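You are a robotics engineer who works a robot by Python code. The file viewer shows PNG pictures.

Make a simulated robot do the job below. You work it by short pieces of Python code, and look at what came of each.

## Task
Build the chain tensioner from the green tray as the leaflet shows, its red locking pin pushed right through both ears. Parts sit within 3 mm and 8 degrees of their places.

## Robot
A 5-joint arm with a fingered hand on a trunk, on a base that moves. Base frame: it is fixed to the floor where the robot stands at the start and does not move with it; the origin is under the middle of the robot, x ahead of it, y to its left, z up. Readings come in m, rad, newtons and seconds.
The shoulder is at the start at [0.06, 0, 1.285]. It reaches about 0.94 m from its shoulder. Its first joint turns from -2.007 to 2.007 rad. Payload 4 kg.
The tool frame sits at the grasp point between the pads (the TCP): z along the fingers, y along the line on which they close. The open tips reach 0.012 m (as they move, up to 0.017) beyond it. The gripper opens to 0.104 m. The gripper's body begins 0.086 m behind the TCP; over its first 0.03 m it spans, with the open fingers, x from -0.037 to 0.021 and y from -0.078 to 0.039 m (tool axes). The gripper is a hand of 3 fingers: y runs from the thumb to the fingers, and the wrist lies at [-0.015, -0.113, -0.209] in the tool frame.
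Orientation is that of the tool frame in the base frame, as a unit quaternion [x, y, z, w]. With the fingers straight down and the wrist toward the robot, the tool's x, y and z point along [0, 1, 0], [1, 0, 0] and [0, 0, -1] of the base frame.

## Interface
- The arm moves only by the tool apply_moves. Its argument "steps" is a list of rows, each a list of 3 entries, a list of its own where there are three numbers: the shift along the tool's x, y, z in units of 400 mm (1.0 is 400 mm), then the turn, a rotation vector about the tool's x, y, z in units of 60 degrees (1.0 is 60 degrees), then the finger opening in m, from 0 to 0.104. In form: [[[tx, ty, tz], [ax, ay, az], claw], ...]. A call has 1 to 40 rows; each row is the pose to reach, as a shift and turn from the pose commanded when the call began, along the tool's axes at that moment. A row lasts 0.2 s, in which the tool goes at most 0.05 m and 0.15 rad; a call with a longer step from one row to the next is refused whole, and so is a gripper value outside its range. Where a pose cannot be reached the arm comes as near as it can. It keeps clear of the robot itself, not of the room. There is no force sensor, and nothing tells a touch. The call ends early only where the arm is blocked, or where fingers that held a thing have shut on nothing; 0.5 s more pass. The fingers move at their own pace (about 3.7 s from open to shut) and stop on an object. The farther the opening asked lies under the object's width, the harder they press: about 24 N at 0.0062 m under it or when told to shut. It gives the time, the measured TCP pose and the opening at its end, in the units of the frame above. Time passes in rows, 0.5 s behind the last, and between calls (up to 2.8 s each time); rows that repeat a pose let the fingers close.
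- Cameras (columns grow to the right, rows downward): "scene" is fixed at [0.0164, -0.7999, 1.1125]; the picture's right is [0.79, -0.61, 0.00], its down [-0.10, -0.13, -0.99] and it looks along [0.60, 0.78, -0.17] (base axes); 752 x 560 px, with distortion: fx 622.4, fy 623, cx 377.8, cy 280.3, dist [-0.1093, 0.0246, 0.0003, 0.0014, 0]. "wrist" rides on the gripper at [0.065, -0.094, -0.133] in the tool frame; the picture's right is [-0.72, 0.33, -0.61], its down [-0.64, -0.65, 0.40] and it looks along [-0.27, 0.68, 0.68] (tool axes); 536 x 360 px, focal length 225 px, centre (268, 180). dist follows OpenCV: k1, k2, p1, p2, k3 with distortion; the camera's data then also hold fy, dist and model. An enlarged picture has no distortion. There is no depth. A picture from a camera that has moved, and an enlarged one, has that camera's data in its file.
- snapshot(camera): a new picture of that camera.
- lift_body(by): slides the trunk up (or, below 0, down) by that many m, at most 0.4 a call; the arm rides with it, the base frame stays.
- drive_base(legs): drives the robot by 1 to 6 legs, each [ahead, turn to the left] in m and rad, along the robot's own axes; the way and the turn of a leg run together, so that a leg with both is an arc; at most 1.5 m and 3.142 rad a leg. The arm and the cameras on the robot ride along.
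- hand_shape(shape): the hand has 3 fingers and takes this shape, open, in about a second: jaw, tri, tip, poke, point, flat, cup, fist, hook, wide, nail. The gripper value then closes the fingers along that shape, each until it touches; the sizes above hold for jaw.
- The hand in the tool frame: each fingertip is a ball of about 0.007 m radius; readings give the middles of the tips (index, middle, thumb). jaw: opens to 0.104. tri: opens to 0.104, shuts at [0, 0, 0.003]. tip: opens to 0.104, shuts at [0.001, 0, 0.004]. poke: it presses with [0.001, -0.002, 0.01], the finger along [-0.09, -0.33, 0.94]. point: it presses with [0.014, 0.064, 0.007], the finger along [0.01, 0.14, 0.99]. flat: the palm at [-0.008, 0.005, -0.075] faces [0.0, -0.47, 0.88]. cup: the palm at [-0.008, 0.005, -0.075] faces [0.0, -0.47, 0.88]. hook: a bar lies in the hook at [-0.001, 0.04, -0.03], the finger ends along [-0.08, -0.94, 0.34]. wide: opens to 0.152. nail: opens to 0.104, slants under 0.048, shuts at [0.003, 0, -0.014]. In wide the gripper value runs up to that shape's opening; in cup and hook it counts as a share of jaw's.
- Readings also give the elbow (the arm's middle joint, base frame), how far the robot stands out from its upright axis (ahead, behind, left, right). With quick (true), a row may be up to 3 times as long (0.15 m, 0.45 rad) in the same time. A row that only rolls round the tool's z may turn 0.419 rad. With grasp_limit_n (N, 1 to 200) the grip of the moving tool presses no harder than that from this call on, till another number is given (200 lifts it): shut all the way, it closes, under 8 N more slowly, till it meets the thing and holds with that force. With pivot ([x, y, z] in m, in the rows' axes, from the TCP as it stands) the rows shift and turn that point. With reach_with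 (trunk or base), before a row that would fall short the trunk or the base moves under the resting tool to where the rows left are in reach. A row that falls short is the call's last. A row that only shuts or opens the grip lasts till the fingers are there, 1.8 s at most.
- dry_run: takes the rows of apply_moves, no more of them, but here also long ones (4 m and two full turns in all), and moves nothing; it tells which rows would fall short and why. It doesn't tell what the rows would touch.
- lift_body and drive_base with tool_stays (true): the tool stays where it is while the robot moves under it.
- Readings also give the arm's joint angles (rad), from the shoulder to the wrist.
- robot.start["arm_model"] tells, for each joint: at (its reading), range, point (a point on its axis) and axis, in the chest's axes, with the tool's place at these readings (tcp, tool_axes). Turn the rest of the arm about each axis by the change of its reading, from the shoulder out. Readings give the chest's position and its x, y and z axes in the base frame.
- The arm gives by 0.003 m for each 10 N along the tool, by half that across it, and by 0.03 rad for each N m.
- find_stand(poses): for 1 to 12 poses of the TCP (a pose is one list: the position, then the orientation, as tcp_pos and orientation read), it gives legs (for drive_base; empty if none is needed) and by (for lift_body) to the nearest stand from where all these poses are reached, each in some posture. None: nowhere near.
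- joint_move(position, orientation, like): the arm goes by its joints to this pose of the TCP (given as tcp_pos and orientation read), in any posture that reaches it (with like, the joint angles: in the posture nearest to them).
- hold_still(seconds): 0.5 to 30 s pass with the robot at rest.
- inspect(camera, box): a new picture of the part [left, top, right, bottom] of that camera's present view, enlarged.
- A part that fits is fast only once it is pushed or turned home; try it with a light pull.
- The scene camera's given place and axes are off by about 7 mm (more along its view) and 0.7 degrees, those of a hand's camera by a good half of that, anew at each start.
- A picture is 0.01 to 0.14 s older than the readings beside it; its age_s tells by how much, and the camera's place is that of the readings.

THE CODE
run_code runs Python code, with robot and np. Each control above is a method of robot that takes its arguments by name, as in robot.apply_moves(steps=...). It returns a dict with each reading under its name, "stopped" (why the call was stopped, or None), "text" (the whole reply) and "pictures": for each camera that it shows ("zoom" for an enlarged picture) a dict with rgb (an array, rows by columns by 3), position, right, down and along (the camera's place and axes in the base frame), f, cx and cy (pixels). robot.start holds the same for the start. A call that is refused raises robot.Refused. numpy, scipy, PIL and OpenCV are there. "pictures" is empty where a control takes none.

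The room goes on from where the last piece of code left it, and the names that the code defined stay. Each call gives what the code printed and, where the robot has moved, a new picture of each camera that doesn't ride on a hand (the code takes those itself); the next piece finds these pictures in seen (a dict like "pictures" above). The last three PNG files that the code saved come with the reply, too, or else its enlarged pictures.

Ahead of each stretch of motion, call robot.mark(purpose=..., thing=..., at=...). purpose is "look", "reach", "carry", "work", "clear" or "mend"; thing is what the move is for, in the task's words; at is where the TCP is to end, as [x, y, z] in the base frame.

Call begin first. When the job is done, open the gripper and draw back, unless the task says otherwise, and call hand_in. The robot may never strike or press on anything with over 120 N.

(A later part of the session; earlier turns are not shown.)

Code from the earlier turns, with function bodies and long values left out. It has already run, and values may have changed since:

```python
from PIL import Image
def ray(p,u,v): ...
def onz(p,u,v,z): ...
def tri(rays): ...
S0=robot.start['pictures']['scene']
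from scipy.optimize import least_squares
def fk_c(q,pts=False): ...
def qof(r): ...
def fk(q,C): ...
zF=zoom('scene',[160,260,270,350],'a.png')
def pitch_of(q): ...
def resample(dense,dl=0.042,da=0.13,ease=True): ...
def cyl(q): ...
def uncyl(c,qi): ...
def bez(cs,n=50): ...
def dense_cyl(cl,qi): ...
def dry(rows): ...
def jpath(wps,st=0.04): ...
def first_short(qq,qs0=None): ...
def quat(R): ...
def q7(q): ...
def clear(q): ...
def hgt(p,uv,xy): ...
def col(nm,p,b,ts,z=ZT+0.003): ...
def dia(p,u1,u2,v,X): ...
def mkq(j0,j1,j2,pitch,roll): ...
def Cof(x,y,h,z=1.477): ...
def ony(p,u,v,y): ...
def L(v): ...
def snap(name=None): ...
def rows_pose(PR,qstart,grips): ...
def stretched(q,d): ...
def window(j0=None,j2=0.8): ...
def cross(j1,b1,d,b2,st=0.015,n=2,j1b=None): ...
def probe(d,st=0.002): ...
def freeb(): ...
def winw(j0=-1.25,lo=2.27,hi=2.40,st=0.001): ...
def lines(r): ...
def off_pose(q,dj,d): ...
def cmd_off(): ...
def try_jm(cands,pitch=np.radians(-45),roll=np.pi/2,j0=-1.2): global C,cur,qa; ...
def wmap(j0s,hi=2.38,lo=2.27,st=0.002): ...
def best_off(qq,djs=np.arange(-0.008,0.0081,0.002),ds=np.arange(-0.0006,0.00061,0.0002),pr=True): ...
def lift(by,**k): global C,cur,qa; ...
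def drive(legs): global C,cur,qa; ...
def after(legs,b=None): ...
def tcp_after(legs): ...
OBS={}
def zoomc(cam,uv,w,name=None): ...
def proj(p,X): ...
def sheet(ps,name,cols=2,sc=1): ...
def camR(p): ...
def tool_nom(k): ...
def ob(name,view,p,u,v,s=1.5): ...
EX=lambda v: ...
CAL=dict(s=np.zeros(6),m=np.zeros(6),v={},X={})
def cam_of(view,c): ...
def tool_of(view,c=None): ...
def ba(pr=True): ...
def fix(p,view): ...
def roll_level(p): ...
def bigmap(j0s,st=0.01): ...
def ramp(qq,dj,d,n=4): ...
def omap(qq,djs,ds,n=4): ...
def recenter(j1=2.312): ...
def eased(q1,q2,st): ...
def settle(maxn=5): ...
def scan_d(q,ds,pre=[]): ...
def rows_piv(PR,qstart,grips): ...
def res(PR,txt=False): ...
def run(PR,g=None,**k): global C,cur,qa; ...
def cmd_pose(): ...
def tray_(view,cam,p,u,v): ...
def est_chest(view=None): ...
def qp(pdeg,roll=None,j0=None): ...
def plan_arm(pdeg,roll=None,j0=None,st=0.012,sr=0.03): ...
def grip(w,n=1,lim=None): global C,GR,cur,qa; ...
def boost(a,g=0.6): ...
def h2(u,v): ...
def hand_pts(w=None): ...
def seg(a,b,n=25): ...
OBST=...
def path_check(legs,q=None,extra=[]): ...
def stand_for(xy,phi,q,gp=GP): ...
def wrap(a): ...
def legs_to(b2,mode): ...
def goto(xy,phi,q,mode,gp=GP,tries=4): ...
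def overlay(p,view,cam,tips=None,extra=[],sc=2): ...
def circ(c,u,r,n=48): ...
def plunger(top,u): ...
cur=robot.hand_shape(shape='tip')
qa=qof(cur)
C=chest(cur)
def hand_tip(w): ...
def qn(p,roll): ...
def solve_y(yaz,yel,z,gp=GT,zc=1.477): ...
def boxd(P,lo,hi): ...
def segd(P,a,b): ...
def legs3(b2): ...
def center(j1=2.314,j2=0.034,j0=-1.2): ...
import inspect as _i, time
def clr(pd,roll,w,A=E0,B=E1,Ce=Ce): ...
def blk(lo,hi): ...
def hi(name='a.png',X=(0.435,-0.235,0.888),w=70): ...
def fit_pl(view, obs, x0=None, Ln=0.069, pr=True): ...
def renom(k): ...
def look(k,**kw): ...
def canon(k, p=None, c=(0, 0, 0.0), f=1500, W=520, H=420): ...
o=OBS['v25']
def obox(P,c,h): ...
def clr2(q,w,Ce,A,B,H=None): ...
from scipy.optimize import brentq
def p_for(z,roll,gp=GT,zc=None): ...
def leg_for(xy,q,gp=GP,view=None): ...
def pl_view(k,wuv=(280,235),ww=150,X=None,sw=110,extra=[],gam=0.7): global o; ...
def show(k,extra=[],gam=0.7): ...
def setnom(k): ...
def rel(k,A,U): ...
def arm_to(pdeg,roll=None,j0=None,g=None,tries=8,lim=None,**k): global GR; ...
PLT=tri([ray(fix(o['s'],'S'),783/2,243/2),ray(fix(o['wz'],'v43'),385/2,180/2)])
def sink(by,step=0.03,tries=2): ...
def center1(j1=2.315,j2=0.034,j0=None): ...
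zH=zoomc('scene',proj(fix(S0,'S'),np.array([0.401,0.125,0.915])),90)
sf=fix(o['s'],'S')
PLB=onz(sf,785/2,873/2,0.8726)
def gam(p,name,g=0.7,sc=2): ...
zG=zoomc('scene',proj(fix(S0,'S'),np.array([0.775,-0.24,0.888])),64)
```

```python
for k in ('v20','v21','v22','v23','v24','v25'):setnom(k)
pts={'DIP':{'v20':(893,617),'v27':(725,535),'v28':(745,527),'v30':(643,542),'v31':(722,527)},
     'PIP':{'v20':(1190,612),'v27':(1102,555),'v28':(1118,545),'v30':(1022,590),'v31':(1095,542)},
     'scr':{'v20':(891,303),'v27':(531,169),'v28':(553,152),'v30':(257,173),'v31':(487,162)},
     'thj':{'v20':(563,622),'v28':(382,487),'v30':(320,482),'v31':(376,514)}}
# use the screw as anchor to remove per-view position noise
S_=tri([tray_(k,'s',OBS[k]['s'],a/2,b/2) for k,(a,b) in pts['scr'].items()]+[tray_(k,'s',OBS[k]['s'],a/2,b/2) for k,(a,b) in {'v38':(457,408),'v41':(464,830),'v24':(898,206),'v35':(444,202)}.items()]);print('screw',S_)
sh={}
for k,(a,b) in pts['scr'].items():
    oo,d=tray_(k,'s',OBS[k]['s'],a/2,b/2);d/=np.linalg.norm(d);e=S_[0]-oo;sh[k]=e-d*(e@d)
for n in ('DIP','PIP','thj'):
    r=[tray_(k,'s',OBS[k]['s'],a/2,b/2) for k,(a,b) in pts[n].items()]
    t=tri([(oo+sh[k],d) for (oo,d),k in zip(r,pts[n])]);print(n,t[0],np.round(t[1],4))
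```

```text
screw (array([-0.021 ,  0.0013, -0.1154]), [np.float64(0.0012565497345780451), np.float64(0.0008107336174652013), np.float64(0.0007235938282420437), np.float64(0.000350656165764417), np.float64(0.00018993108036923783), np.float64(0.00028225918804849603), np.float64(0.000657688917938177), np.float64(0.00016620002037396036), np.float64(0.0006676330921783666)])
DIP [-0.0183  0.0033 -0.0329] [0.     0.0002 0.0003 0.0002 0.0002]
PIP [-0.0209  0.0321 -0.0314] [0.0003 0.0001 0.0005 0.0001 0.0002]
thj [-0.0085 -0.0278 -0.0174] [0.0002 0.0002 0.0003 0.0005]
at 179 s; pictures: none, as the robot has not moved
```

```python
GT=np.array([0,-0.0012,0.0036])
def hand_tip(w):
    y=w/2+0.0075;k=(y-0.030)
    ch=[([(0.001,y,0.004),(0.002,0.037+0.85*k,-0.011-0.1*k),(0.005,0.0415+0.45*k,-0.036),(0.0095,0.031,-0.074)],[0.007,0.008,0.009,0.012]),
        ([(-0.009,-0.004,-0.047),(-0.0093,0.0035,-0.033),(-0.011,0.032,-0.0315),(-0.011,0.035,-0.078)],[0.007,0.008,0.009,0.012]),
        ([(0,-y,0.003),(0,-0.036-0.8*k,-0.018),(0.001,-0.041-0.5*k,-0.054),(0,-0.045,-0.10)],[0.0083,0.009,0.0125,0.02])]
    P=[]
    for pts_,rs in ch:
        for i in range(3):
            for t in np.linspace(0,1,7):P.append(np.r_[np.array(pts_[i])*(1-t)+np.array(pts_[i+1])*t,rs[i]*(1-t)+rs[i+1]*t])
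    return np.r_[np.array(P),hand_pts()[-6:]]
DISC=np.concatenate([np.c_[circ(c,(1,0,0),r,16),np.zeros(17)] for c,r in (((-0.0183,0.0033,-0.0329),0.007),((-0.0209,0.0321,-0.0314),0.0077))])
def cyld(P,xy,r,z0,z1):
    a=np.hypot(P[:,0]-xy[0],P[:,1]-xy[1])-r;b=np.maximum(P[:,2]-z1,z0-P[:,2])
    return np.hypot(np.maximum(a,0),np.maximum(b,0))+np.minimum(np.maximum(a,b),0)
gT,spT=CAL['X']['gT'],CAL['X']['spT']
def pose_for(X,phi,roll,zc=1.477,gp=None):
    gp=GT if gp is None else gp
    p=brentq(lambda p:(lambda a:(a[0]+a[1]@gp)[2])(fk(mkq(-1.2,2.313,0.037,p,roll),Cof(0,0,0,zc)))-X[2]+0.0005,-0.6,0.9)
    q=mkq(-1.2,2.313,0.037,p,roll);b=stand_for(X,phi,q,gp);return q,b,Cof(*b,zc+0.0005)
for dz in (0.0075,):
  for rl in (70,65,60,55):
    for phi in (-25,-15,-5,5,15):
        q,b,Cc=pose_for(gT-[0,0,dz],phi,np.radians(rl));p,R=fk(q,Cc);s=''
        for w in (0.02,0.004):
            H=hand_tip(w);d=cyld(p+H[:,:3]@R.T,spT,0.0066,0.86,0.9085)-H[:,3];s+=' | idx %.1f mid %.1f'%(d[:21].min()*1e3,d[21:42].min()*1e3)
        dd=cyld(p+DISC[:,:3]@R.T,spT,0.0066,0.86,0.9085)
        print('roll',rl,'phi',phi,'p %.1f'%np.degrees(pitch_of(q)),'up_t',R[2].round(2),s,'disc %.1f'%(dd.min()*1e3),b.round(3))
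```

```text
roll 70 phi -25 p 23.0 up_t [ 0.86  0.02 -0.5 ]  | idx 1.7 mid 5.0 | idx 5.4 mid 5.0 disc 10.4 [ 0.109  0.11  -1.636]
roll 70 phi -15 p 23.0 up_t [ 0.86  0.02 -0.5 ]  | idx 2.5 mid -0.8 | idx 4.7 mid -0.8 disc 3.5 [ 0.062 -0.011 -1.462]
roll 70 phi -5 p 23.0 up_t [ 0.86  0.02 -0.5 ]  | idx 4.9 mid -2.7 | idx 5.4 mid -2.7 disc -2.1 [ 0.037 -0.138 -1.287]
roll 70 phi 5 p 23.0 up_t [ 0.86  0.02 -0.5 ]  | idx 8.2 mid -2.5 | idx 7.6 mid -2.5 disc -3.7 [ 0.035 -0.268 -1.113]
roll 70 phi 15 p 23.0 up_t [ 0.86  0.02 -0.5 ]  | idx 12.8 mid -1.8 | idx 10.9 mid -1.8 disc 0.7 [ 0.055 -0.396 -0.938]
roll 65 phi -25 p 22.1 up_t [ 0.84  0.09 -0.54]  | idx 4.1 mid 5.9 | idx 7.4 mid 5.9 disc 9.1 [ 0.109  0.11  -1.636]
roll 65 phi -15 p 22.1 up_t [ 0.84  0.09 -0.54]  | idx 5.5 mid 1.8 | idx 7.5 mid 1.8 disc 2.4 [ 0.062 -0.011 -1.462]
roll 65 phi -5 p 22.1 up_t [ 0.84  0.09 -0.54]  | idx 7.9 mid 1.1 | idx 8.3 mid 1.1 disc -2.2 [ 0.037 -0.138 -1.287]
roll 65 phi 5 p 22.1 up_t [ 0.84  0.09 -0.54]  | idx 11.3 mid 1.3 | idx 10.4 mid 1.3 disc -1.3 [ 0.035 -0.268 -1.113]
roll 65 phi 15 p 22.1 up_t [ 0.84  0.09 -0.54]  | idx 15.6 mid 1.4 | idx 13.7 mid 1.4 disc 1.1 [ 0.055 -0.396 -0.938]
roll 60 phi -25 p 21.3 up_t [ 0.81  0.15 -0.57]  | idx 6.6 mid 7.8 | idx 9.6 mid 7.8 disc 7.9 [ 0.109  0.11  -1.636]
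roll 60 phi -15 p 21.3 up_t [ 0.81  0.15 -0.57]  | idx 8.5 mid 5.1 | idx 9.9 mid 5.1 disc 1.8 [ 0.062 -0.011 -1.462]
roll 60 phi -5 p 21.3 up_t [ 0.81  0.15 -0.57]  | idx 10.9 mid 4.6 | idx 11.2 mid 4.6 disc 1.4 [ 0.037 -0.138 -1.287]
roll 60 phi 5 p 21.3 up_t [ 0.81  0.15 -0.57]  | idx 14.3 mid 4.4 | idx 13.2 mid 4.4 disc 1.6 [ 0.035 -0.268 -1.113]
roll 60 phi 15 p 21.3 up_t [ 0.81  0.15 -0.57]  | idx 18.3 mid 4.2 | idx 16.2 mid 4.2 disc 2.7 [ 0.055 -0.396 -0.938]
roll 55 phi -25 p 20.4 up_t [ 0.77  0.22 -0.6 ]  | idx 9.3 mid 10.3 | idx 11.9 mid 10.3 disc 8.6 [ 0.109  0.111 -1.636]
roll 55 phi -15 p 20.4 up_t [ 0.77  0.22 -0.6 ]  | idx 11.1 mid 8.5 | idx 12.3 mid 8.5 disc 5.2 [ 0.063 -0.01  -1.462]
roll 55 phi -5 p 20.4 up_t [ 0.77  0.22 -0.6 ]  | idx 13.8 mid 7.7 | idx 13.8 mid 7.7 disc 5.1 [ 0.037 -0.137 -1.287]
roll 55 phi 5 p 20.4 up_t [ 0.77  0.22 -0.6 ]  | idx 17.1 mid 7.1 | idx 16.0 mid 7.1 disc 5.4 [ 0.034 -0.267 -1.113]
roll 55 phi 15 p 20.4 up_t [ 0.77  0.22 -0.6 ]  | idx 20.9 mid 6.5 | idx 18.7 mid 6.5 disc 4.5 [ 0.054 -0.395 -0.938]
at 179 s; pictures: none, as the robot has not moved
```

```python
from scipy.spatial import cKDTree
from scipy.optimize import minimize
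Sf=fix(S0,'S')
for uv in ((63,332),(75,340),(100,540),(272,490),(272,520),(115,548)):
    oo,d=ray(Sf,*uv)
    print(uv,[(oo+d*(x-oo[0])/d[0]).round(3) for x in (0.25,0.28,0.31)] if uv[0]<200 else [(oo+d*(y-oo[1])/d[1]).round(3) for y in (0.55,0.62)])
OBST['plunger']=np.array([[0.4115+dx,-0.240+dy,z] for z in np.linspace(0.88,0.9426,6) for dx,dy in ((0.01,0),(-0.01,0),(0,0.01),(0,-0.01),(0,0))])
OBST['cam']=np.array([[0.016+dx,-0.8+dy,z] for z in np.linspace(0.9,1.2,7) for dx in (-0.05,0.05) for dy in (-0.05,0.05)])
OBST['right']=np.array([[x,y,z] for x in np.linspace(0.6,0.9,8) for y in np.linspace(-1.2,-0.6,16) for z in np.linspace(0.9,1.13,5)]+[[x,y,0.935] for x in np.linspace(0.32,0.6,10) for y in np.linspace(-1.3,-0.62,20)])
OBST['lwall']=np.array([[x,0.679+0.057*(x-0.208),z] for x in np.arange(-1.2,0.9,0.03) for z in np.arange(0.9,1.3,0.03)])
def robot_pts(q,zc,extra=()):
    H=np.r_[hand_tip(0.03)[[0,6,13,20,27,34,41,42,48,55,62,63,64,65,66,67,68]],[[0.07,-0.1,-0.14,0.03]],np.array(extra).reshape(-1,4)]
    Cc=Cof(0,0,0,zc);p,R=fk(q,Cc);P=np.c_[p+H[:,:3]@R.T,H[:,3]]
    J=Cc[0]+fk_c(q,True)[2]@Cc[1].T
    return np.r_[P,[np.r_[J[3]+(J[2]-J[3])*t,0.05] for t in (0.2,0.4,0.6,0.8,1)]]
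def arc_pts(b,legs,n=14):
    out=[];x,y,h=b
    for a,t in legs:
        s=np.linspace(0,1,n+1)[1:];k=a*s*np.sinc(t*s/2/np.pi)
        B=np.c_[x+k*np.cos(h+t*s/2),y+k*np.sin(h+t*s/2),h+t*s];out.append(B);x,y,h=B[-1]
    return np.concatenate(out)
def xf(B,P):
    c,s=np.cos(B[:,2:3]),np.sin(B[:,2:3]);return B[:,0:1]+c*P[:,0]-s*P[:,1],B[:,1:2]+s*P[:,0]+c*P[:,1]
CORN=np.array([[1,1],[1,-1],[-1,1],[-1,-1]],float)
print(wrap)
```

```text
(63, 332) [array([0.25 , 0.577, 0.78 ]), array([0.28 , 0.763, 0.735]), array([0.31 , 0.949, 0.69 ])]
(75, 340) [array([0.25 , 0.45 , 0.792]), array([0.28 , 0.619, 0.748]), array([0.31 , 0.788, 0.705])]
(100, 540) [array([0.25 , 0.409, 0.384]), array([0.28 , 0.572, 0.285]), array([0.31 , 0.735, 0.187])]
(272, 490) [array([0.714, 0.55 , 0.289]), array([0.749, 0.62 , 0.246])]
(272, 520) [array([0.71 , 0.55 , 0.202]), array([0.746, 0.62 , 0.154])]
(115, 548) [array([0.25 , 0.276, 0.438]), array([0.28 , 0.422, 0.347]), array([0.31 , 0.567, 0.256])]
<function wrap at 0x7f8dd7da2fc0>
at 179 s; pictures: none, as the robot has not moved
```

```python
def plan(b2,q=None,zc=None,extra=(),nl=3,skip=(),marg=0.035,b0=None,seed=0,starts=24):
    q=qa if q is None else q;zc=C[0][2] if zc is None else zc
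    if b0 is None:b0=np.r_[C[0][:2],cur['robot x, y, heading'][2]]
    P=robot_pts(q,zc,extra);low=('plunger','inj','rail','housing')
    tl=cKDTree(np.concatenate([v for k,v in OBST.items() if k in low and k not in skip]));th=cKDTree(np.concatenate([v for k,v in OBST.items() if k not in low and k not in skip]))
    def cl(x):
        B=arc_pts(b0,x.reshape(-1,2),10);X,Y=xf(B,P);Q=np.stack([X,Y,np.broadcast_to(P[:,2],X.shape)],-1)
        d1=(th.query(Q)[0]-P[:,3]).min(1)-marg;d2=(tl.query(Q)[0]-P[:,3]).min(1)-0.012
        X,Y=xf(B,CORN*[0.286,0.326]);d3=(0.679+0.057*(X-0.208)-Y).min(1)-0.05
        X,Y=xf(B,CORN*0.075);d4=(0.2426-0.0538*(Y-0.17)-X).min(1)-0.035
        c,s=np.cos(B[:,2]),np.sin(B[:,2]);d5=9
        for pt in ((0.25,0.45),(0.25,0.55),(0.016,-0.82)):
            e=np.array(pt)-B[:,:2];d5=np.minimum(d5,np.maximum(abs(c*e[:,0]+s*e[:,1])-0.286,abs(-s*e[:,0]+c*e[:,1])-0.326)-0.03)
        return np.minimum(np.r_[d1,d2,d3,d4,d5],0.1)
    tc=P[0,:2]
    def cost(x):
        a,t=x[::2],x[1::2];return np.sum(np.sqrt(a**2+(0.35*t)**2+1e-4))+0.6*np.sum(np.sqrt((a-t*tc[1])**2+(t*tc[0])**2+1e-4))
    def eq(x):return after(x.reshape(-1,2),b0)-b2
    rng=np.random.default_rng(seed);best=[]
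    for i in range(starts):
        x0=least_squares(eq,rng.normal(0,0.4,2*nl)).x
        s=minimize(cost,x0,constraints=[dict(type='eq',fun=eq),dict(type='ineq',fun=cl)],method='SLSQP',options=dict(maxiter=40,ftol=1e-4))
        if np.abs(eq(s.x)).max()<5e-4 and cl(s.x).min()>-0.003:best.append((s.fun,s.x))
    if not best:print('none');return None
    f,x=min(best,key=lambda a:a[0]);legs=x.reshape(-1,2);B=arc_pts(b0,legs,4);X,Y=xf(B,P[:1])
    print('cost %.2f'%f,legs.round(3).tolist());print(' tcp',np.c_[X,Y].round(2).tolist());return legs
t0=time.time()
Xg=gT-[0,0,0.0078];qg,bg,_=pose_for(Xg,12,np.radians(61));print(bg)
l2=plan(bg,nl=2,starts=8);l3=plan(bg,nl=3,starts=14);print(time.time()-t0)
```

```text
[ 0.0464 -0.358  -0.9906]
none
none
4.6883368492126465
at 179 s; pictures: none, as the robot has not moved
```

```python
for lg in (legs3(bg),legs_to(bg,'ta'),legs_to(bg,'at')):
    print(np.round(lg,3));path_check(lg)
P=robot_pts(qa,C[0][2]);print(P.round(3))
for b in (np.r_[C[0][:2],cur['robot x, y, heading'][2]],bg):
    X,Y=xf(b[None],P);Q=np.c_[X[0],Y[0],P[:,2]]
    print({k:round(float((cKDTree(v).query(Q)[0]-P[:,3]).min()),3) for k,v in OBST.items()})
```

```text
[[ 0.     0.913]
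 [ 0.404  0.   ]
 [ 0.    -0.755]]
{'leafFR': -0.004, 'leafCT': 0.013, 'inj': 0.022, 'rail': 0.049, 'housing': 0.015, 'wall': 0.071, 'plunger': 0.055, 'cam': 0.432, 'right': 0.26, 'lwall': 0.313} base-wall 0.476 column-edge 0.120 end [ 0.0448 -0.3575 -0.9906]
[[ 0.     1.668]
 [ 0.445 -1.51 ]]
{'leafFR': -0.011, 'leafCT': 0.033, 'inj': 0.021, 'rail': 0.049, 'housing': 0.018, 'wall': 0.071, 'plunger': 0.055, 'cam': 0.432, 'right': 0.26, 'lwall': 0.11} base-wall 0.476 column-edge 0.124 end [ 0.0448 -0.3575 -0.9906]
[[ 0.466  1.826]
 [ 0.    -1.668]]
{'leafFR': -0.009, 'leafCT': 0.015, 'inj': 0.022, 'rail': 0.049, 'housing': 0.016, 'wall': 0.071, 'plunger': 0.048, 'cam': 0.432, 'right': 0.26, 'lwall': 0.238} base-wall 0.526 column-edge 0.120 end [ 0.0448 -0.3575 -0.9906]
[[0.313 0.709 1.024 0.007]
 [0.325 0.698 1.024 0.008]
 [0.339 0.675 1.025 0.009]
 [0.343 0.636 1.027 0.012]
 [0.305 0.669 1.011 0.008]
 [0.332 0.678 1.01  0.009]
 [0.347 0.634 1.007 0.012]
 [0.27  0.696 1.023 0.008]
 [0.268 0.674 1.022 0.009]
 [0.271 0.637 1.021 0.012]
 [0.277 0.591 1.017 0.02 ]
 [0.335 0.616 1.009 0.026]
 [0.307 0.592 1.006 0.027]
 [0.287 0.572 1.004 0.027]
 [0.24  0.468 0.996 0.04 ]
 [0.255 0.505 0.998 0.038]
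 [0.266 0.533 0.999 0.036]
 [0.236 0.533 1.085 0.03 ]
 [0.22  0.416 1.04  0.05 ]
 [0.2   0.364 1.085 0.05 ]
 [0.18  0.312 1.13  0.05 ]
 [0.16  0.26  1.175 0.05 ]
 [0.14  0.209 1.219 0.05 ]]
{'leafFR': 0.466, 'leafCT': 0.426, 'inj': 0.121, 'rail': 0.205, 'housing': 0.339, 'wall': 0.458, 'plunger': 0.066, 'cam': 0.397, 'right': 0.286, 'lwall': 0.906}
{'leafFR': 0.503, 'leafCT': 0.305, 'inj': 0.042, 'rail': 0.049, 'housing': 0.398, 'wall': 0.079, 'plunger': 0.105, 'cam': 0.403, 'right': 0.249, 'lwall': 0.904}
at 179 s; pictures: none, as the robot has not moved
```

```python
def plan(b2,q=None,zc=None,extra=(),nl=3,skip=(),marg=0.035,b0=None,seed=0,N=60000,lowm=0.012,maxchk=4000):
    q=qa if q is None else q;zc=C[0][2] if zc is None else zc
    if b0 is None:b0=np.r_[C[0][:2],cur['robot x, y, heading'][2]]
    P=robot_pts(q,zc,extra);low=('plunger','inj','rail','housing')
    tl=cKDTree(np.concatenate([v for k,v in OBST.items() if k in low and k not in skip]));th=cKDTree(np.concatenate([v for k,v in OBST.items() if k not in low and k not in skip]))
    def okk(legs,n):
        B=arc_pts(b0,legs,n)
        X,Y=xf(B,CORN*[0.286,0.326])
        if (0.679+0.057*(X-0.208)-Y).min()<0.05:return False
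        X,Y=xf(B,CORN*0.075)
        if (0.2426-0.0538*(Y-0.17)-X).min()<0.03:return False
        c,s=np.cos(B[:,2]),np.sin(B[:,2])
        for pt in ((0.25,0.45),(0.25,0.55),(0.016,-0.82)):
            e=np.array(pt)-B[:,:2]
            if np.maximum(abs(c*e[:,0]+s*e[:,1])-0.286,abs(-s*e[:,0]+c*e[:,1])-0.326).min()<0.03:return False
        X,Y=xf(B,P);Q=np.stack([X,Y,np.broadcast_to(P[:,2],X.shape)],-1)
        return (th.query(Q,distance_upper_bound=0.1)[0]-P[:,3]).min()>marg and (tl.query(Q,distance_upper_bound=0.08)[0]-P[:,3]).min()>lowm
    tc=P[0,:2];rng=np.random.default_rng(seed)
    def batch(a,t):
        t=np.c_[t,b2[2]-b0[2]-t.sum(1)];hm=b0[2]+np.cumsum(t,1)-t/2;k=np.sinc(t/2/np.pi);D=np.stack([k*np.cos(hm),k*np.sin(hm)],1)
        rhs=(b2[:2]-b0[:2])-(D[:,:,:nl-2]@a[:,:,None])[:,:,0];a=np.c_[a,np.linalg.solve(D[:,:,nl-2:],rhs[:,:,None])[:,:,0]]
        return a,t,np.sqrt(a**2+(0.35*t)**2).sum(1)+0.6*np.sqrt((a-t*tc[1])**2+(t*tc[0])**2).sum(1)+10*(np.abs(a).max(1)>1.5)
    def first(a,t,c,idx):
        for i in idx:
            lg=np.c_[a[i],t[i]]
            if okk(lg,5) and okk(lg,40):return lg,c[i]
        return None,99
    a,t,c=batch(rng.normal(0,0.35,(N,nl-2)),rng.normal(0,0.6,(N,nl-1)));idx=np.argsort(c)
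    lg,cb=first(a,t,c,idx[np.unique(np.geomspace(1,N*0.5,maxchk).astype(int)-1)])
    if lg is None:print('none');return None
    for sg in (0.15,0.1,0.06,0.03):
        a,t,c=batch(lg[:nl-2,0]+rng.normal(0,sg*0.6,(300,nl-2)),lg[:nl-1,1]+rng.normal(0,sg,(300,nl-1)));idx=np.argsort(c)
        l2,c2=first(a,t,c,idx[c[idx]<cb])
        if l2 is not None:lg,cb=l2,c2
    X,Y=xf(arc_pts(b0,lg,3),P[:1]);print('cost %.2f'%cb,lg.round(3).tolist());print(' tcp',np.c_[X,Y].round(2).tolist());return lg
t0=time.time();l2=plan(bg,nl=2,N=2000,maxchk=500);l3=plan(bg,nl=3);l4=plan(bg,nl=4);print(time.time()-t0)
```

```text
none
none
cost 2.52 [[0.052, -0.609], [-0.458, -0.512], [-0.074, 0.744], [0.553, 0.535]]
 tcp [[0.42, -0.43], [0.38, -0.6], [0.3, -0.75], [0.26, -0.71], [0.22, -0.66], [0.2, -0.6], [0.37, -0.48], [0.51, -0.31], [0.6, -0.12], [0.66, -0.17], [0.73, -0.21], [0.81, -0.23]]
2.452507257461548
at 179 s; pictures: none, as the robot has not moved
```

```python
src=_i.getsource(plan).replace(",(0.016,-0.82))",")")
exec(src)
R_=[plan(bg,nl=3,seed=s,maxchk=8000) for s in range(2)]+[plan(bg,nl=4,seed=s,N=200000,maxchk=8000) for s in range(4)]
```

```text
cost 2.42 [[-0.326, 0.51], [0.814, 0.158], [-0.13, -0.509]]
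 tcp [[0.37, -0.03], [0.26, 0.18], [0.13, 0.37], [0.33, 0.25], [0.54, 0.14], [0.75, 0.04], [0.78, -0.05], [0.81, -0.14], [0.81, -0.23]]
none
cost 1.90 [[-0.125, 0.524], [0.5, 0.313], [0.128, -0.331], [-0.129, -0.347]]
 tcp [[0.4, -0.09], [0.34, 0.07], [0.25, 0.22], [0.34, 0.2], [0.44, 0.19], [0.54, 0.19], [0.64, 0.11], [0.73, 0.02], [0.81, -0.07], [0.82, -0.12], [0.82, -0.18], [0.81, -0.23]]
cost 1.84 [[-0.086, 0.539], [0.464, 0.336], [0.133, -0.375], [-0.134, -0.342]]
 tcp [[0.4, -0.1], [0.35, 0.06], [0.26, 0.2], [0.35, 0.19], [0.43, 0.19], [0.51, 0.2], [0.62, 0.12], [0.73, 0.03], [0.82, -0.08], [0.82, -0.13], [0.82, -0.18], [0.81, -0.23]]
cost 2.17 [[-0.219, -0.341], [-0.217, 0.275], [0.592, 0.768], [0.139, -0.544]]
 tcp [[0.4, -0.28], [0.37, -0.3], [0.33, -0.31], [0.34, -0.17], [0.34, -0.03], [0.33, 0.11], [0.41, 0.14], [0.48, 0.18], [0.53, 0.24], [0.65, 0.1], [0.75, -0.06], [0.81, -0.23]]
cost 2.13 [[-0.338, -0.428], [-0.055, 0.498], [0.548, 0.567], [0.132, -0.478]]
 tcp [[0.38, -0.26], [0.34, -0.26], [0.29, -0.25], [0.33, -0.11], [0.35, 0.03], [0.35, 0.18], [0.42, 0.17], [0.5, 0.18], [0.57, 0.2], [0.67, 0.07], [0.75, -0.08], [0.81, -0.23]]
at 179 s; pictures: none, as the robot has not moved
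```

```python
robot.mark(purpose='reach',thing='brass spring guide',at=L(Xg))
lg=R_[3];path_check(lg)
drive(lg)
pl_view('v46',X=(0.775,-0.24,0.90),sw=110,wuv=(350,300))
```

```text
{'leafFR': 0.042, 'leafCT': 0.027, 'inj': 0.028, 'rail': 0.045, 'housing': 0.036, 'wall': 0.051, 'plunger': 0.055, 'cam': 0.432, 'right': 0.261, 'lwall': 0.45} base-wall 0.408 column-edge 0.036 end [ 0.0431 -0.3571 -0.9906]
drive [0.0505, -0.3538, -0.994] [-1.203  2.313  0.04  -0.827  1.611] [0.7943, -0.2234, 1.0232] [] dt 6.9
idx [-0.0001, 0.0312, 0.0034] [ 0.8194 -0.2404  1.0236]
mid [-0.0091, -0.0032, -0.0469] [ 0.7608 -0.2552  1.0117]
thumb [-0.0011, -0.0327, 0.0033] [ 0.7712 -0.1985  1.0229]
at 186 s; pictures: scene, a.png, b.png, c.png
```

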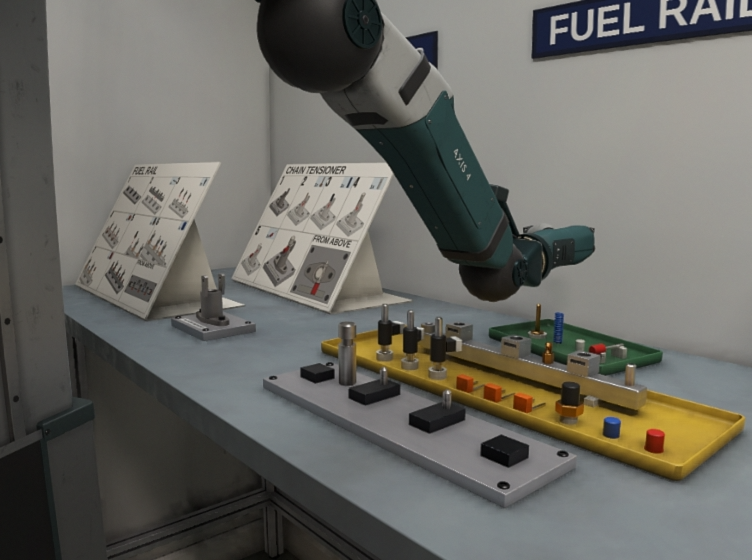

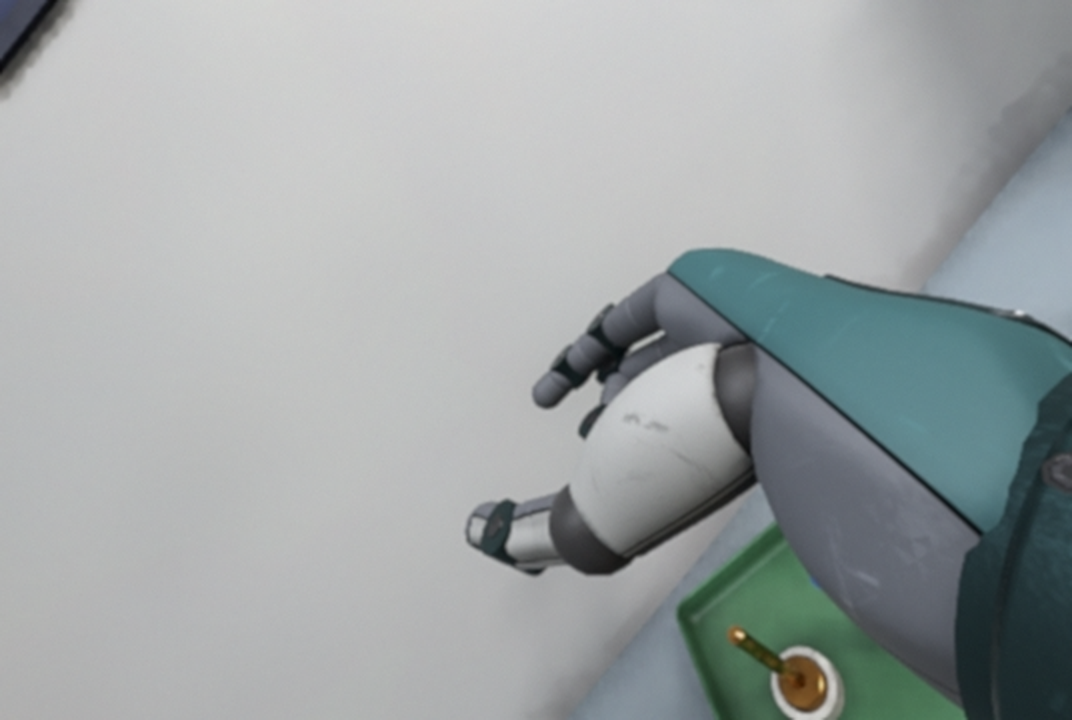

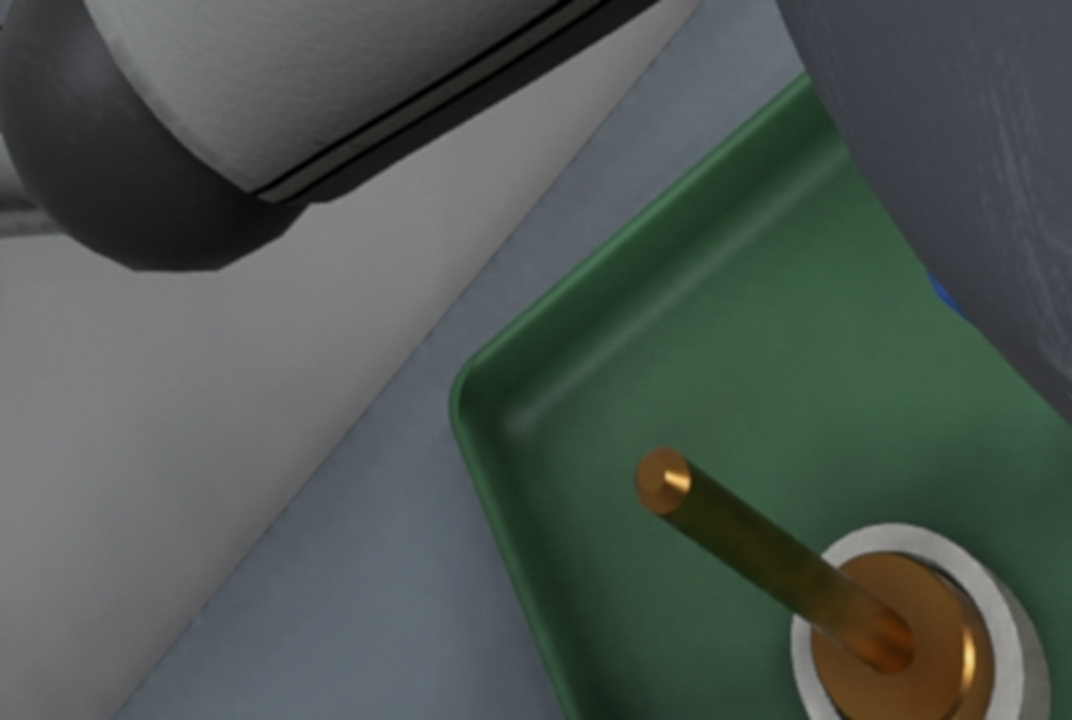

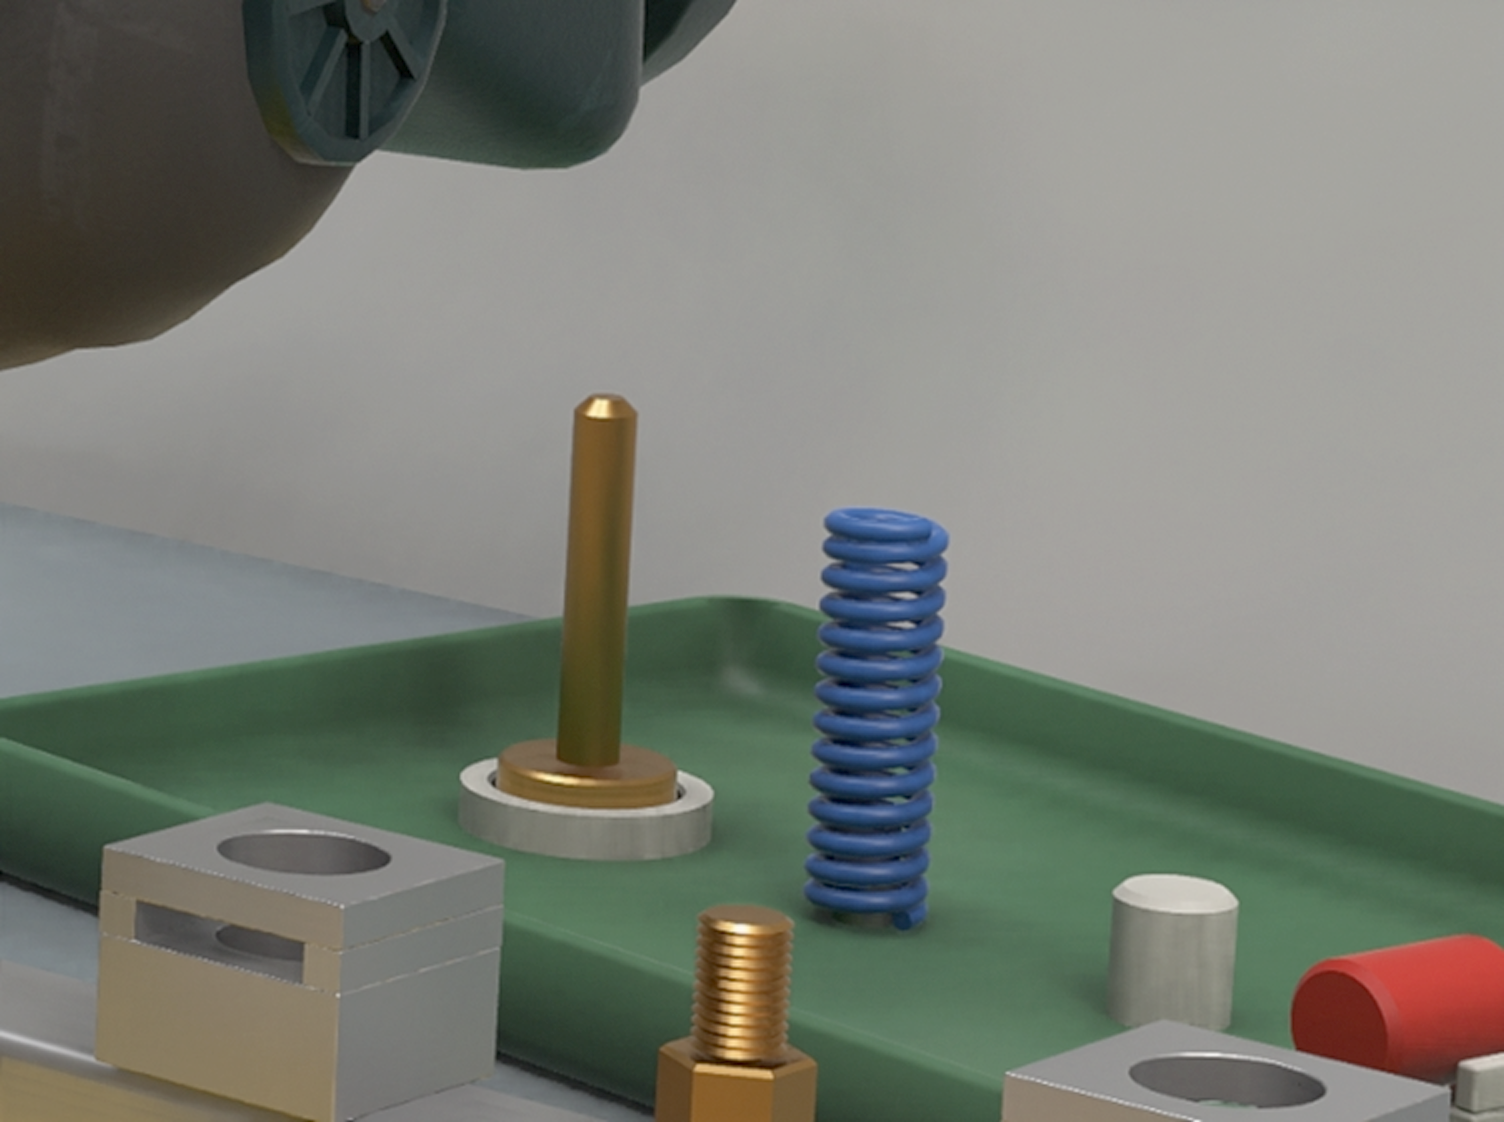

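```python
def W2(k,u,v,key='wz'):return ray(fix(OBS[k][key],k),(u+0.5)/2-0.5,(v+0.5)/2-0.5)
def S2_(k,u,v,key='s'):return ray(fix(OBS[k][key],'S'),(u+0.5)/2-0.5,(v+0.5)/2-0.5)
def atz(r,z):return r[0]+r[1]*(z-r[0][2])/r[1][2]
print(atz(W2('v46',657,478),0.9137),atz(W2('v46',886,646),0.8705),gT)
print(leg_for(Xg,qg,GT,'v46'))
arm_to(14.5,np.radians(61),j0=-1.2,g=0.027,tries=4)
pl_view('v47',X=(0.775,-0.24,0.91),sw=110,wuv=(290,260));print(leg_for(Xg,qg,GT,'v47'))
```

```text
[ 0.7754 -0.218   0.9137] [ 0.7767 -0.2173  0.8705] [ 0.7774 -0.218   0.9137]
error radial -0.0003 left 0.0037  z 0.9053
[-0.001   0.0037]
  rows 25 ok dj -0.003..0.009 bad 0 want -0.0021 use 0.0000 d -0.00019
[-1.203  2.311  0.045 -0.822  1.592] pitch -2.1 [0.7956, -0.2221, 1.0201] 0.0317 ["out of reach, approached as far as the arm can: row 2 (row 2: the arm would meet the robot's body; short by 0.004 m and 0.035 rad)"]
  rows 25 ok dj -0.004..0.007 bad 0 want -0.0026 use -0.0010 d -0.00034
[-1.197  2.311  0.045 -0.532  1.065] pitch 14.5 [0.7875, -0.2246, 0.9337] 0.0282 []
idx [0.0003, 0.0216, 0.0038] [ 0.8068 -0.2333  0.9377]
mid [-0.0094, -0.0045, -0.0474] [ 0.755  -0.2577  0.9483]
thumb [-0.0004, -0.0224, 0.003] [ 0.7708 -0.2101  0.9276]
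error radial -0.0011 left 0.0031  z 0.9062
[-0.003   0.0004]
at 193 s; pictures: scene, a.png, b.png, c.png
```

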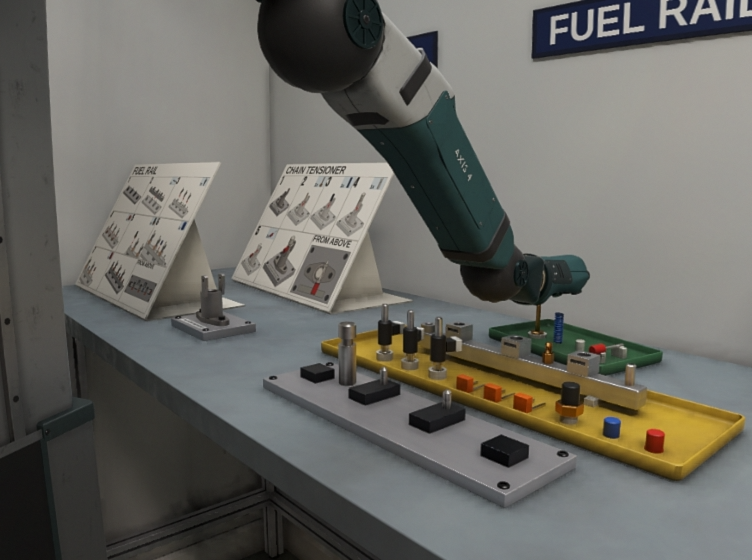

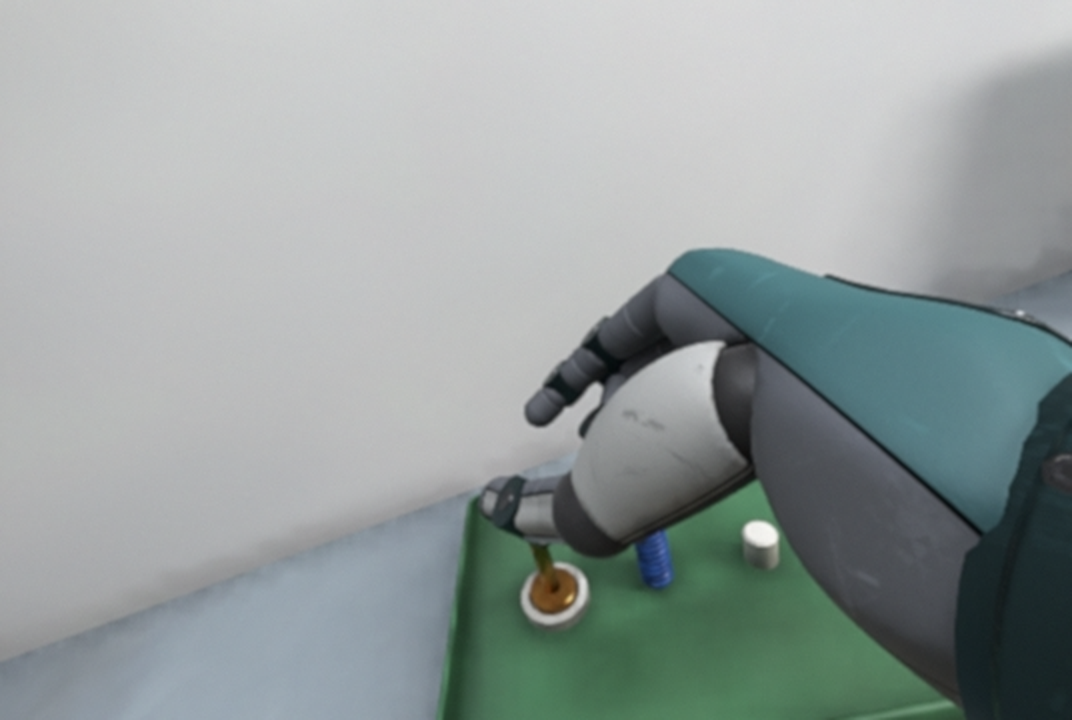

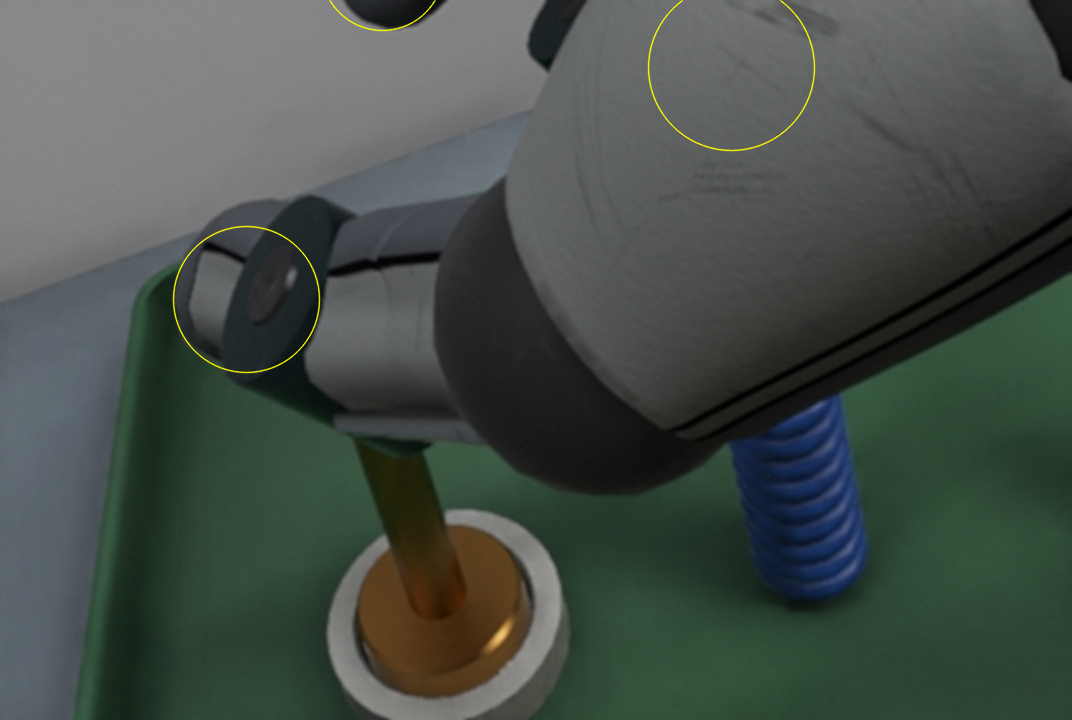

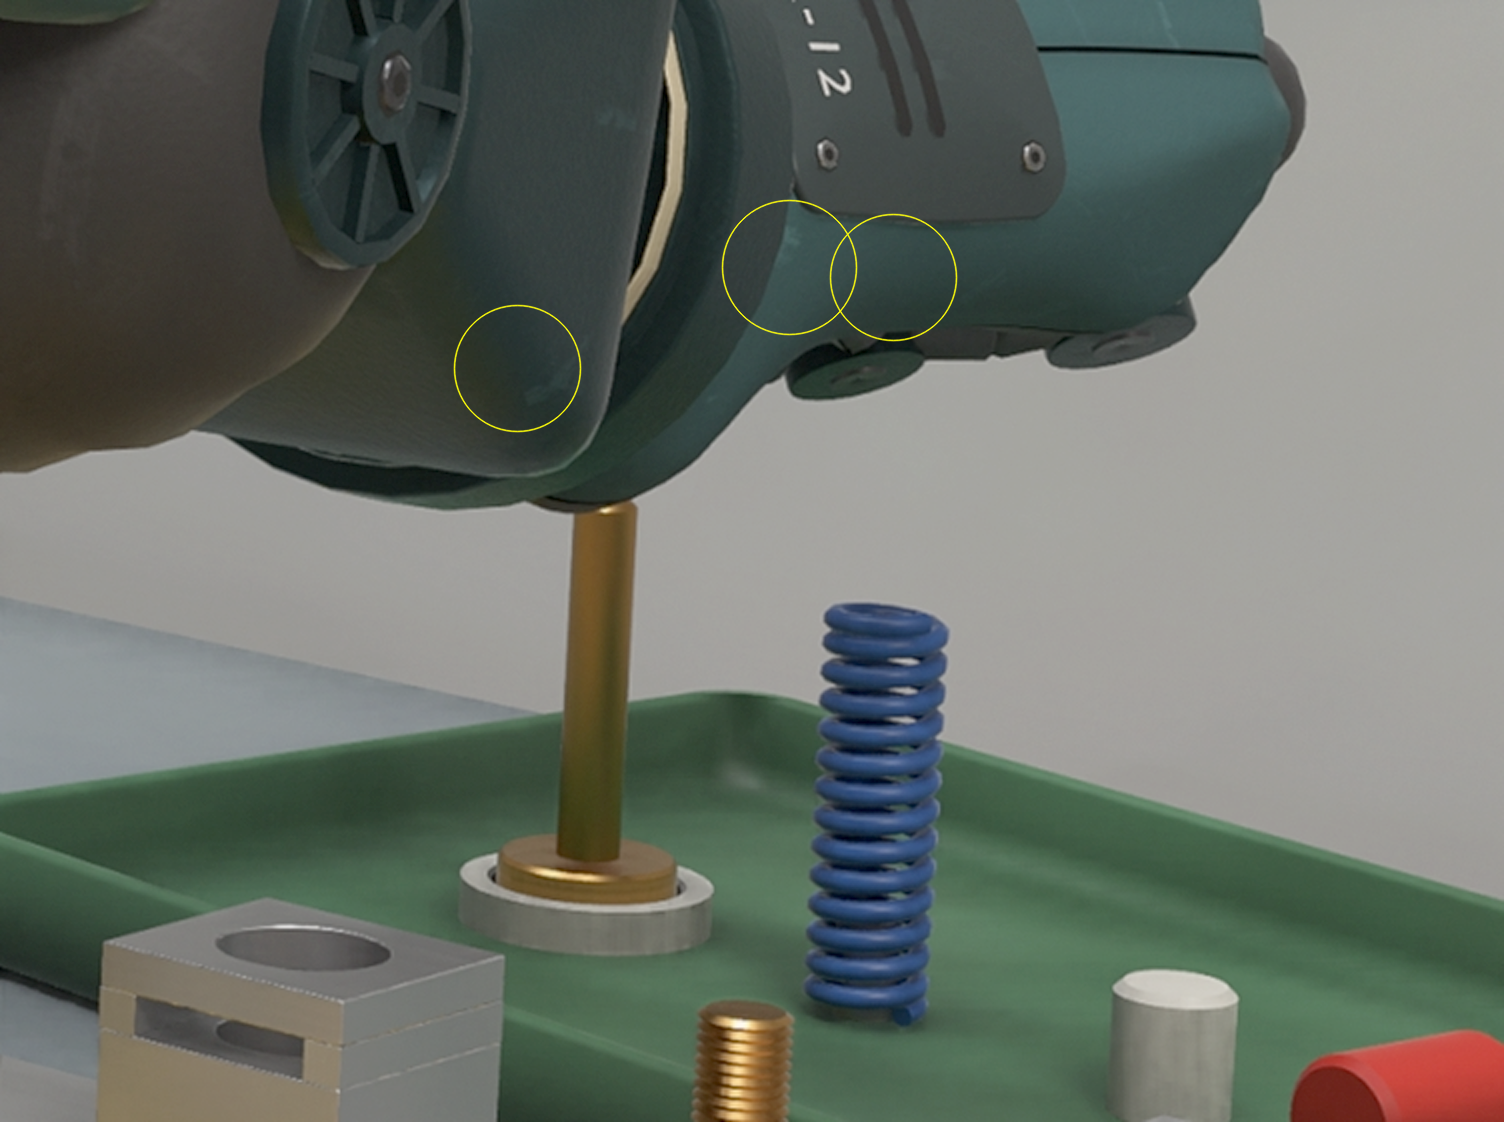

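```python
def guide(top,U=(0,0,1)):
    top=np.array(top);U=np.array(U,float);return [circ(top-U*h,U,r) for h,r in ((0,0.0017),(0.002,0.0035),(0.015,0.0035),(0.03,0.0035),(0.043,0.0035),(0.0435,0.0097),(0.049,0.0099))]
G47=atz(W2('v47',438,598),0.8705);print(G47,(ray(fix(OBS['v47']['s'],'S'),588/2,857/2)))
print(tri([W2('v47',438,598),S2_('v47',588,855),W2('v46',886,646)]))
show('v47',guide(np.r_[G47[:2],0.9137]))
Xg[:2]=G47[:2];print(leg_for(Xg,qg,GT,'v47'))
pt,Rt=tool_of('v47');print('screw px',2*proj(fix(o['s'],'S'),pt+Rt@S_[0]))
```

```text
[ 0.7791 -0.2181  0.8705] (array([ 0.0288, -0.796 ,  1.1101]), array([ 0.7677,  0.5923, -0.2446]))
(array([ 0.7769, -0.2181,  0.8719]), [np.float64(0.0007790355807048917), np.float64(0.00047346739844200355), np.float64(0.0011314536014316438)])
error radial 0.0005 left 0.0026  z 0.9062
[0.0013 0.0051]
screw px [1026.3757  146.3543]
at 193 s; pictures: b.png, c.png
```

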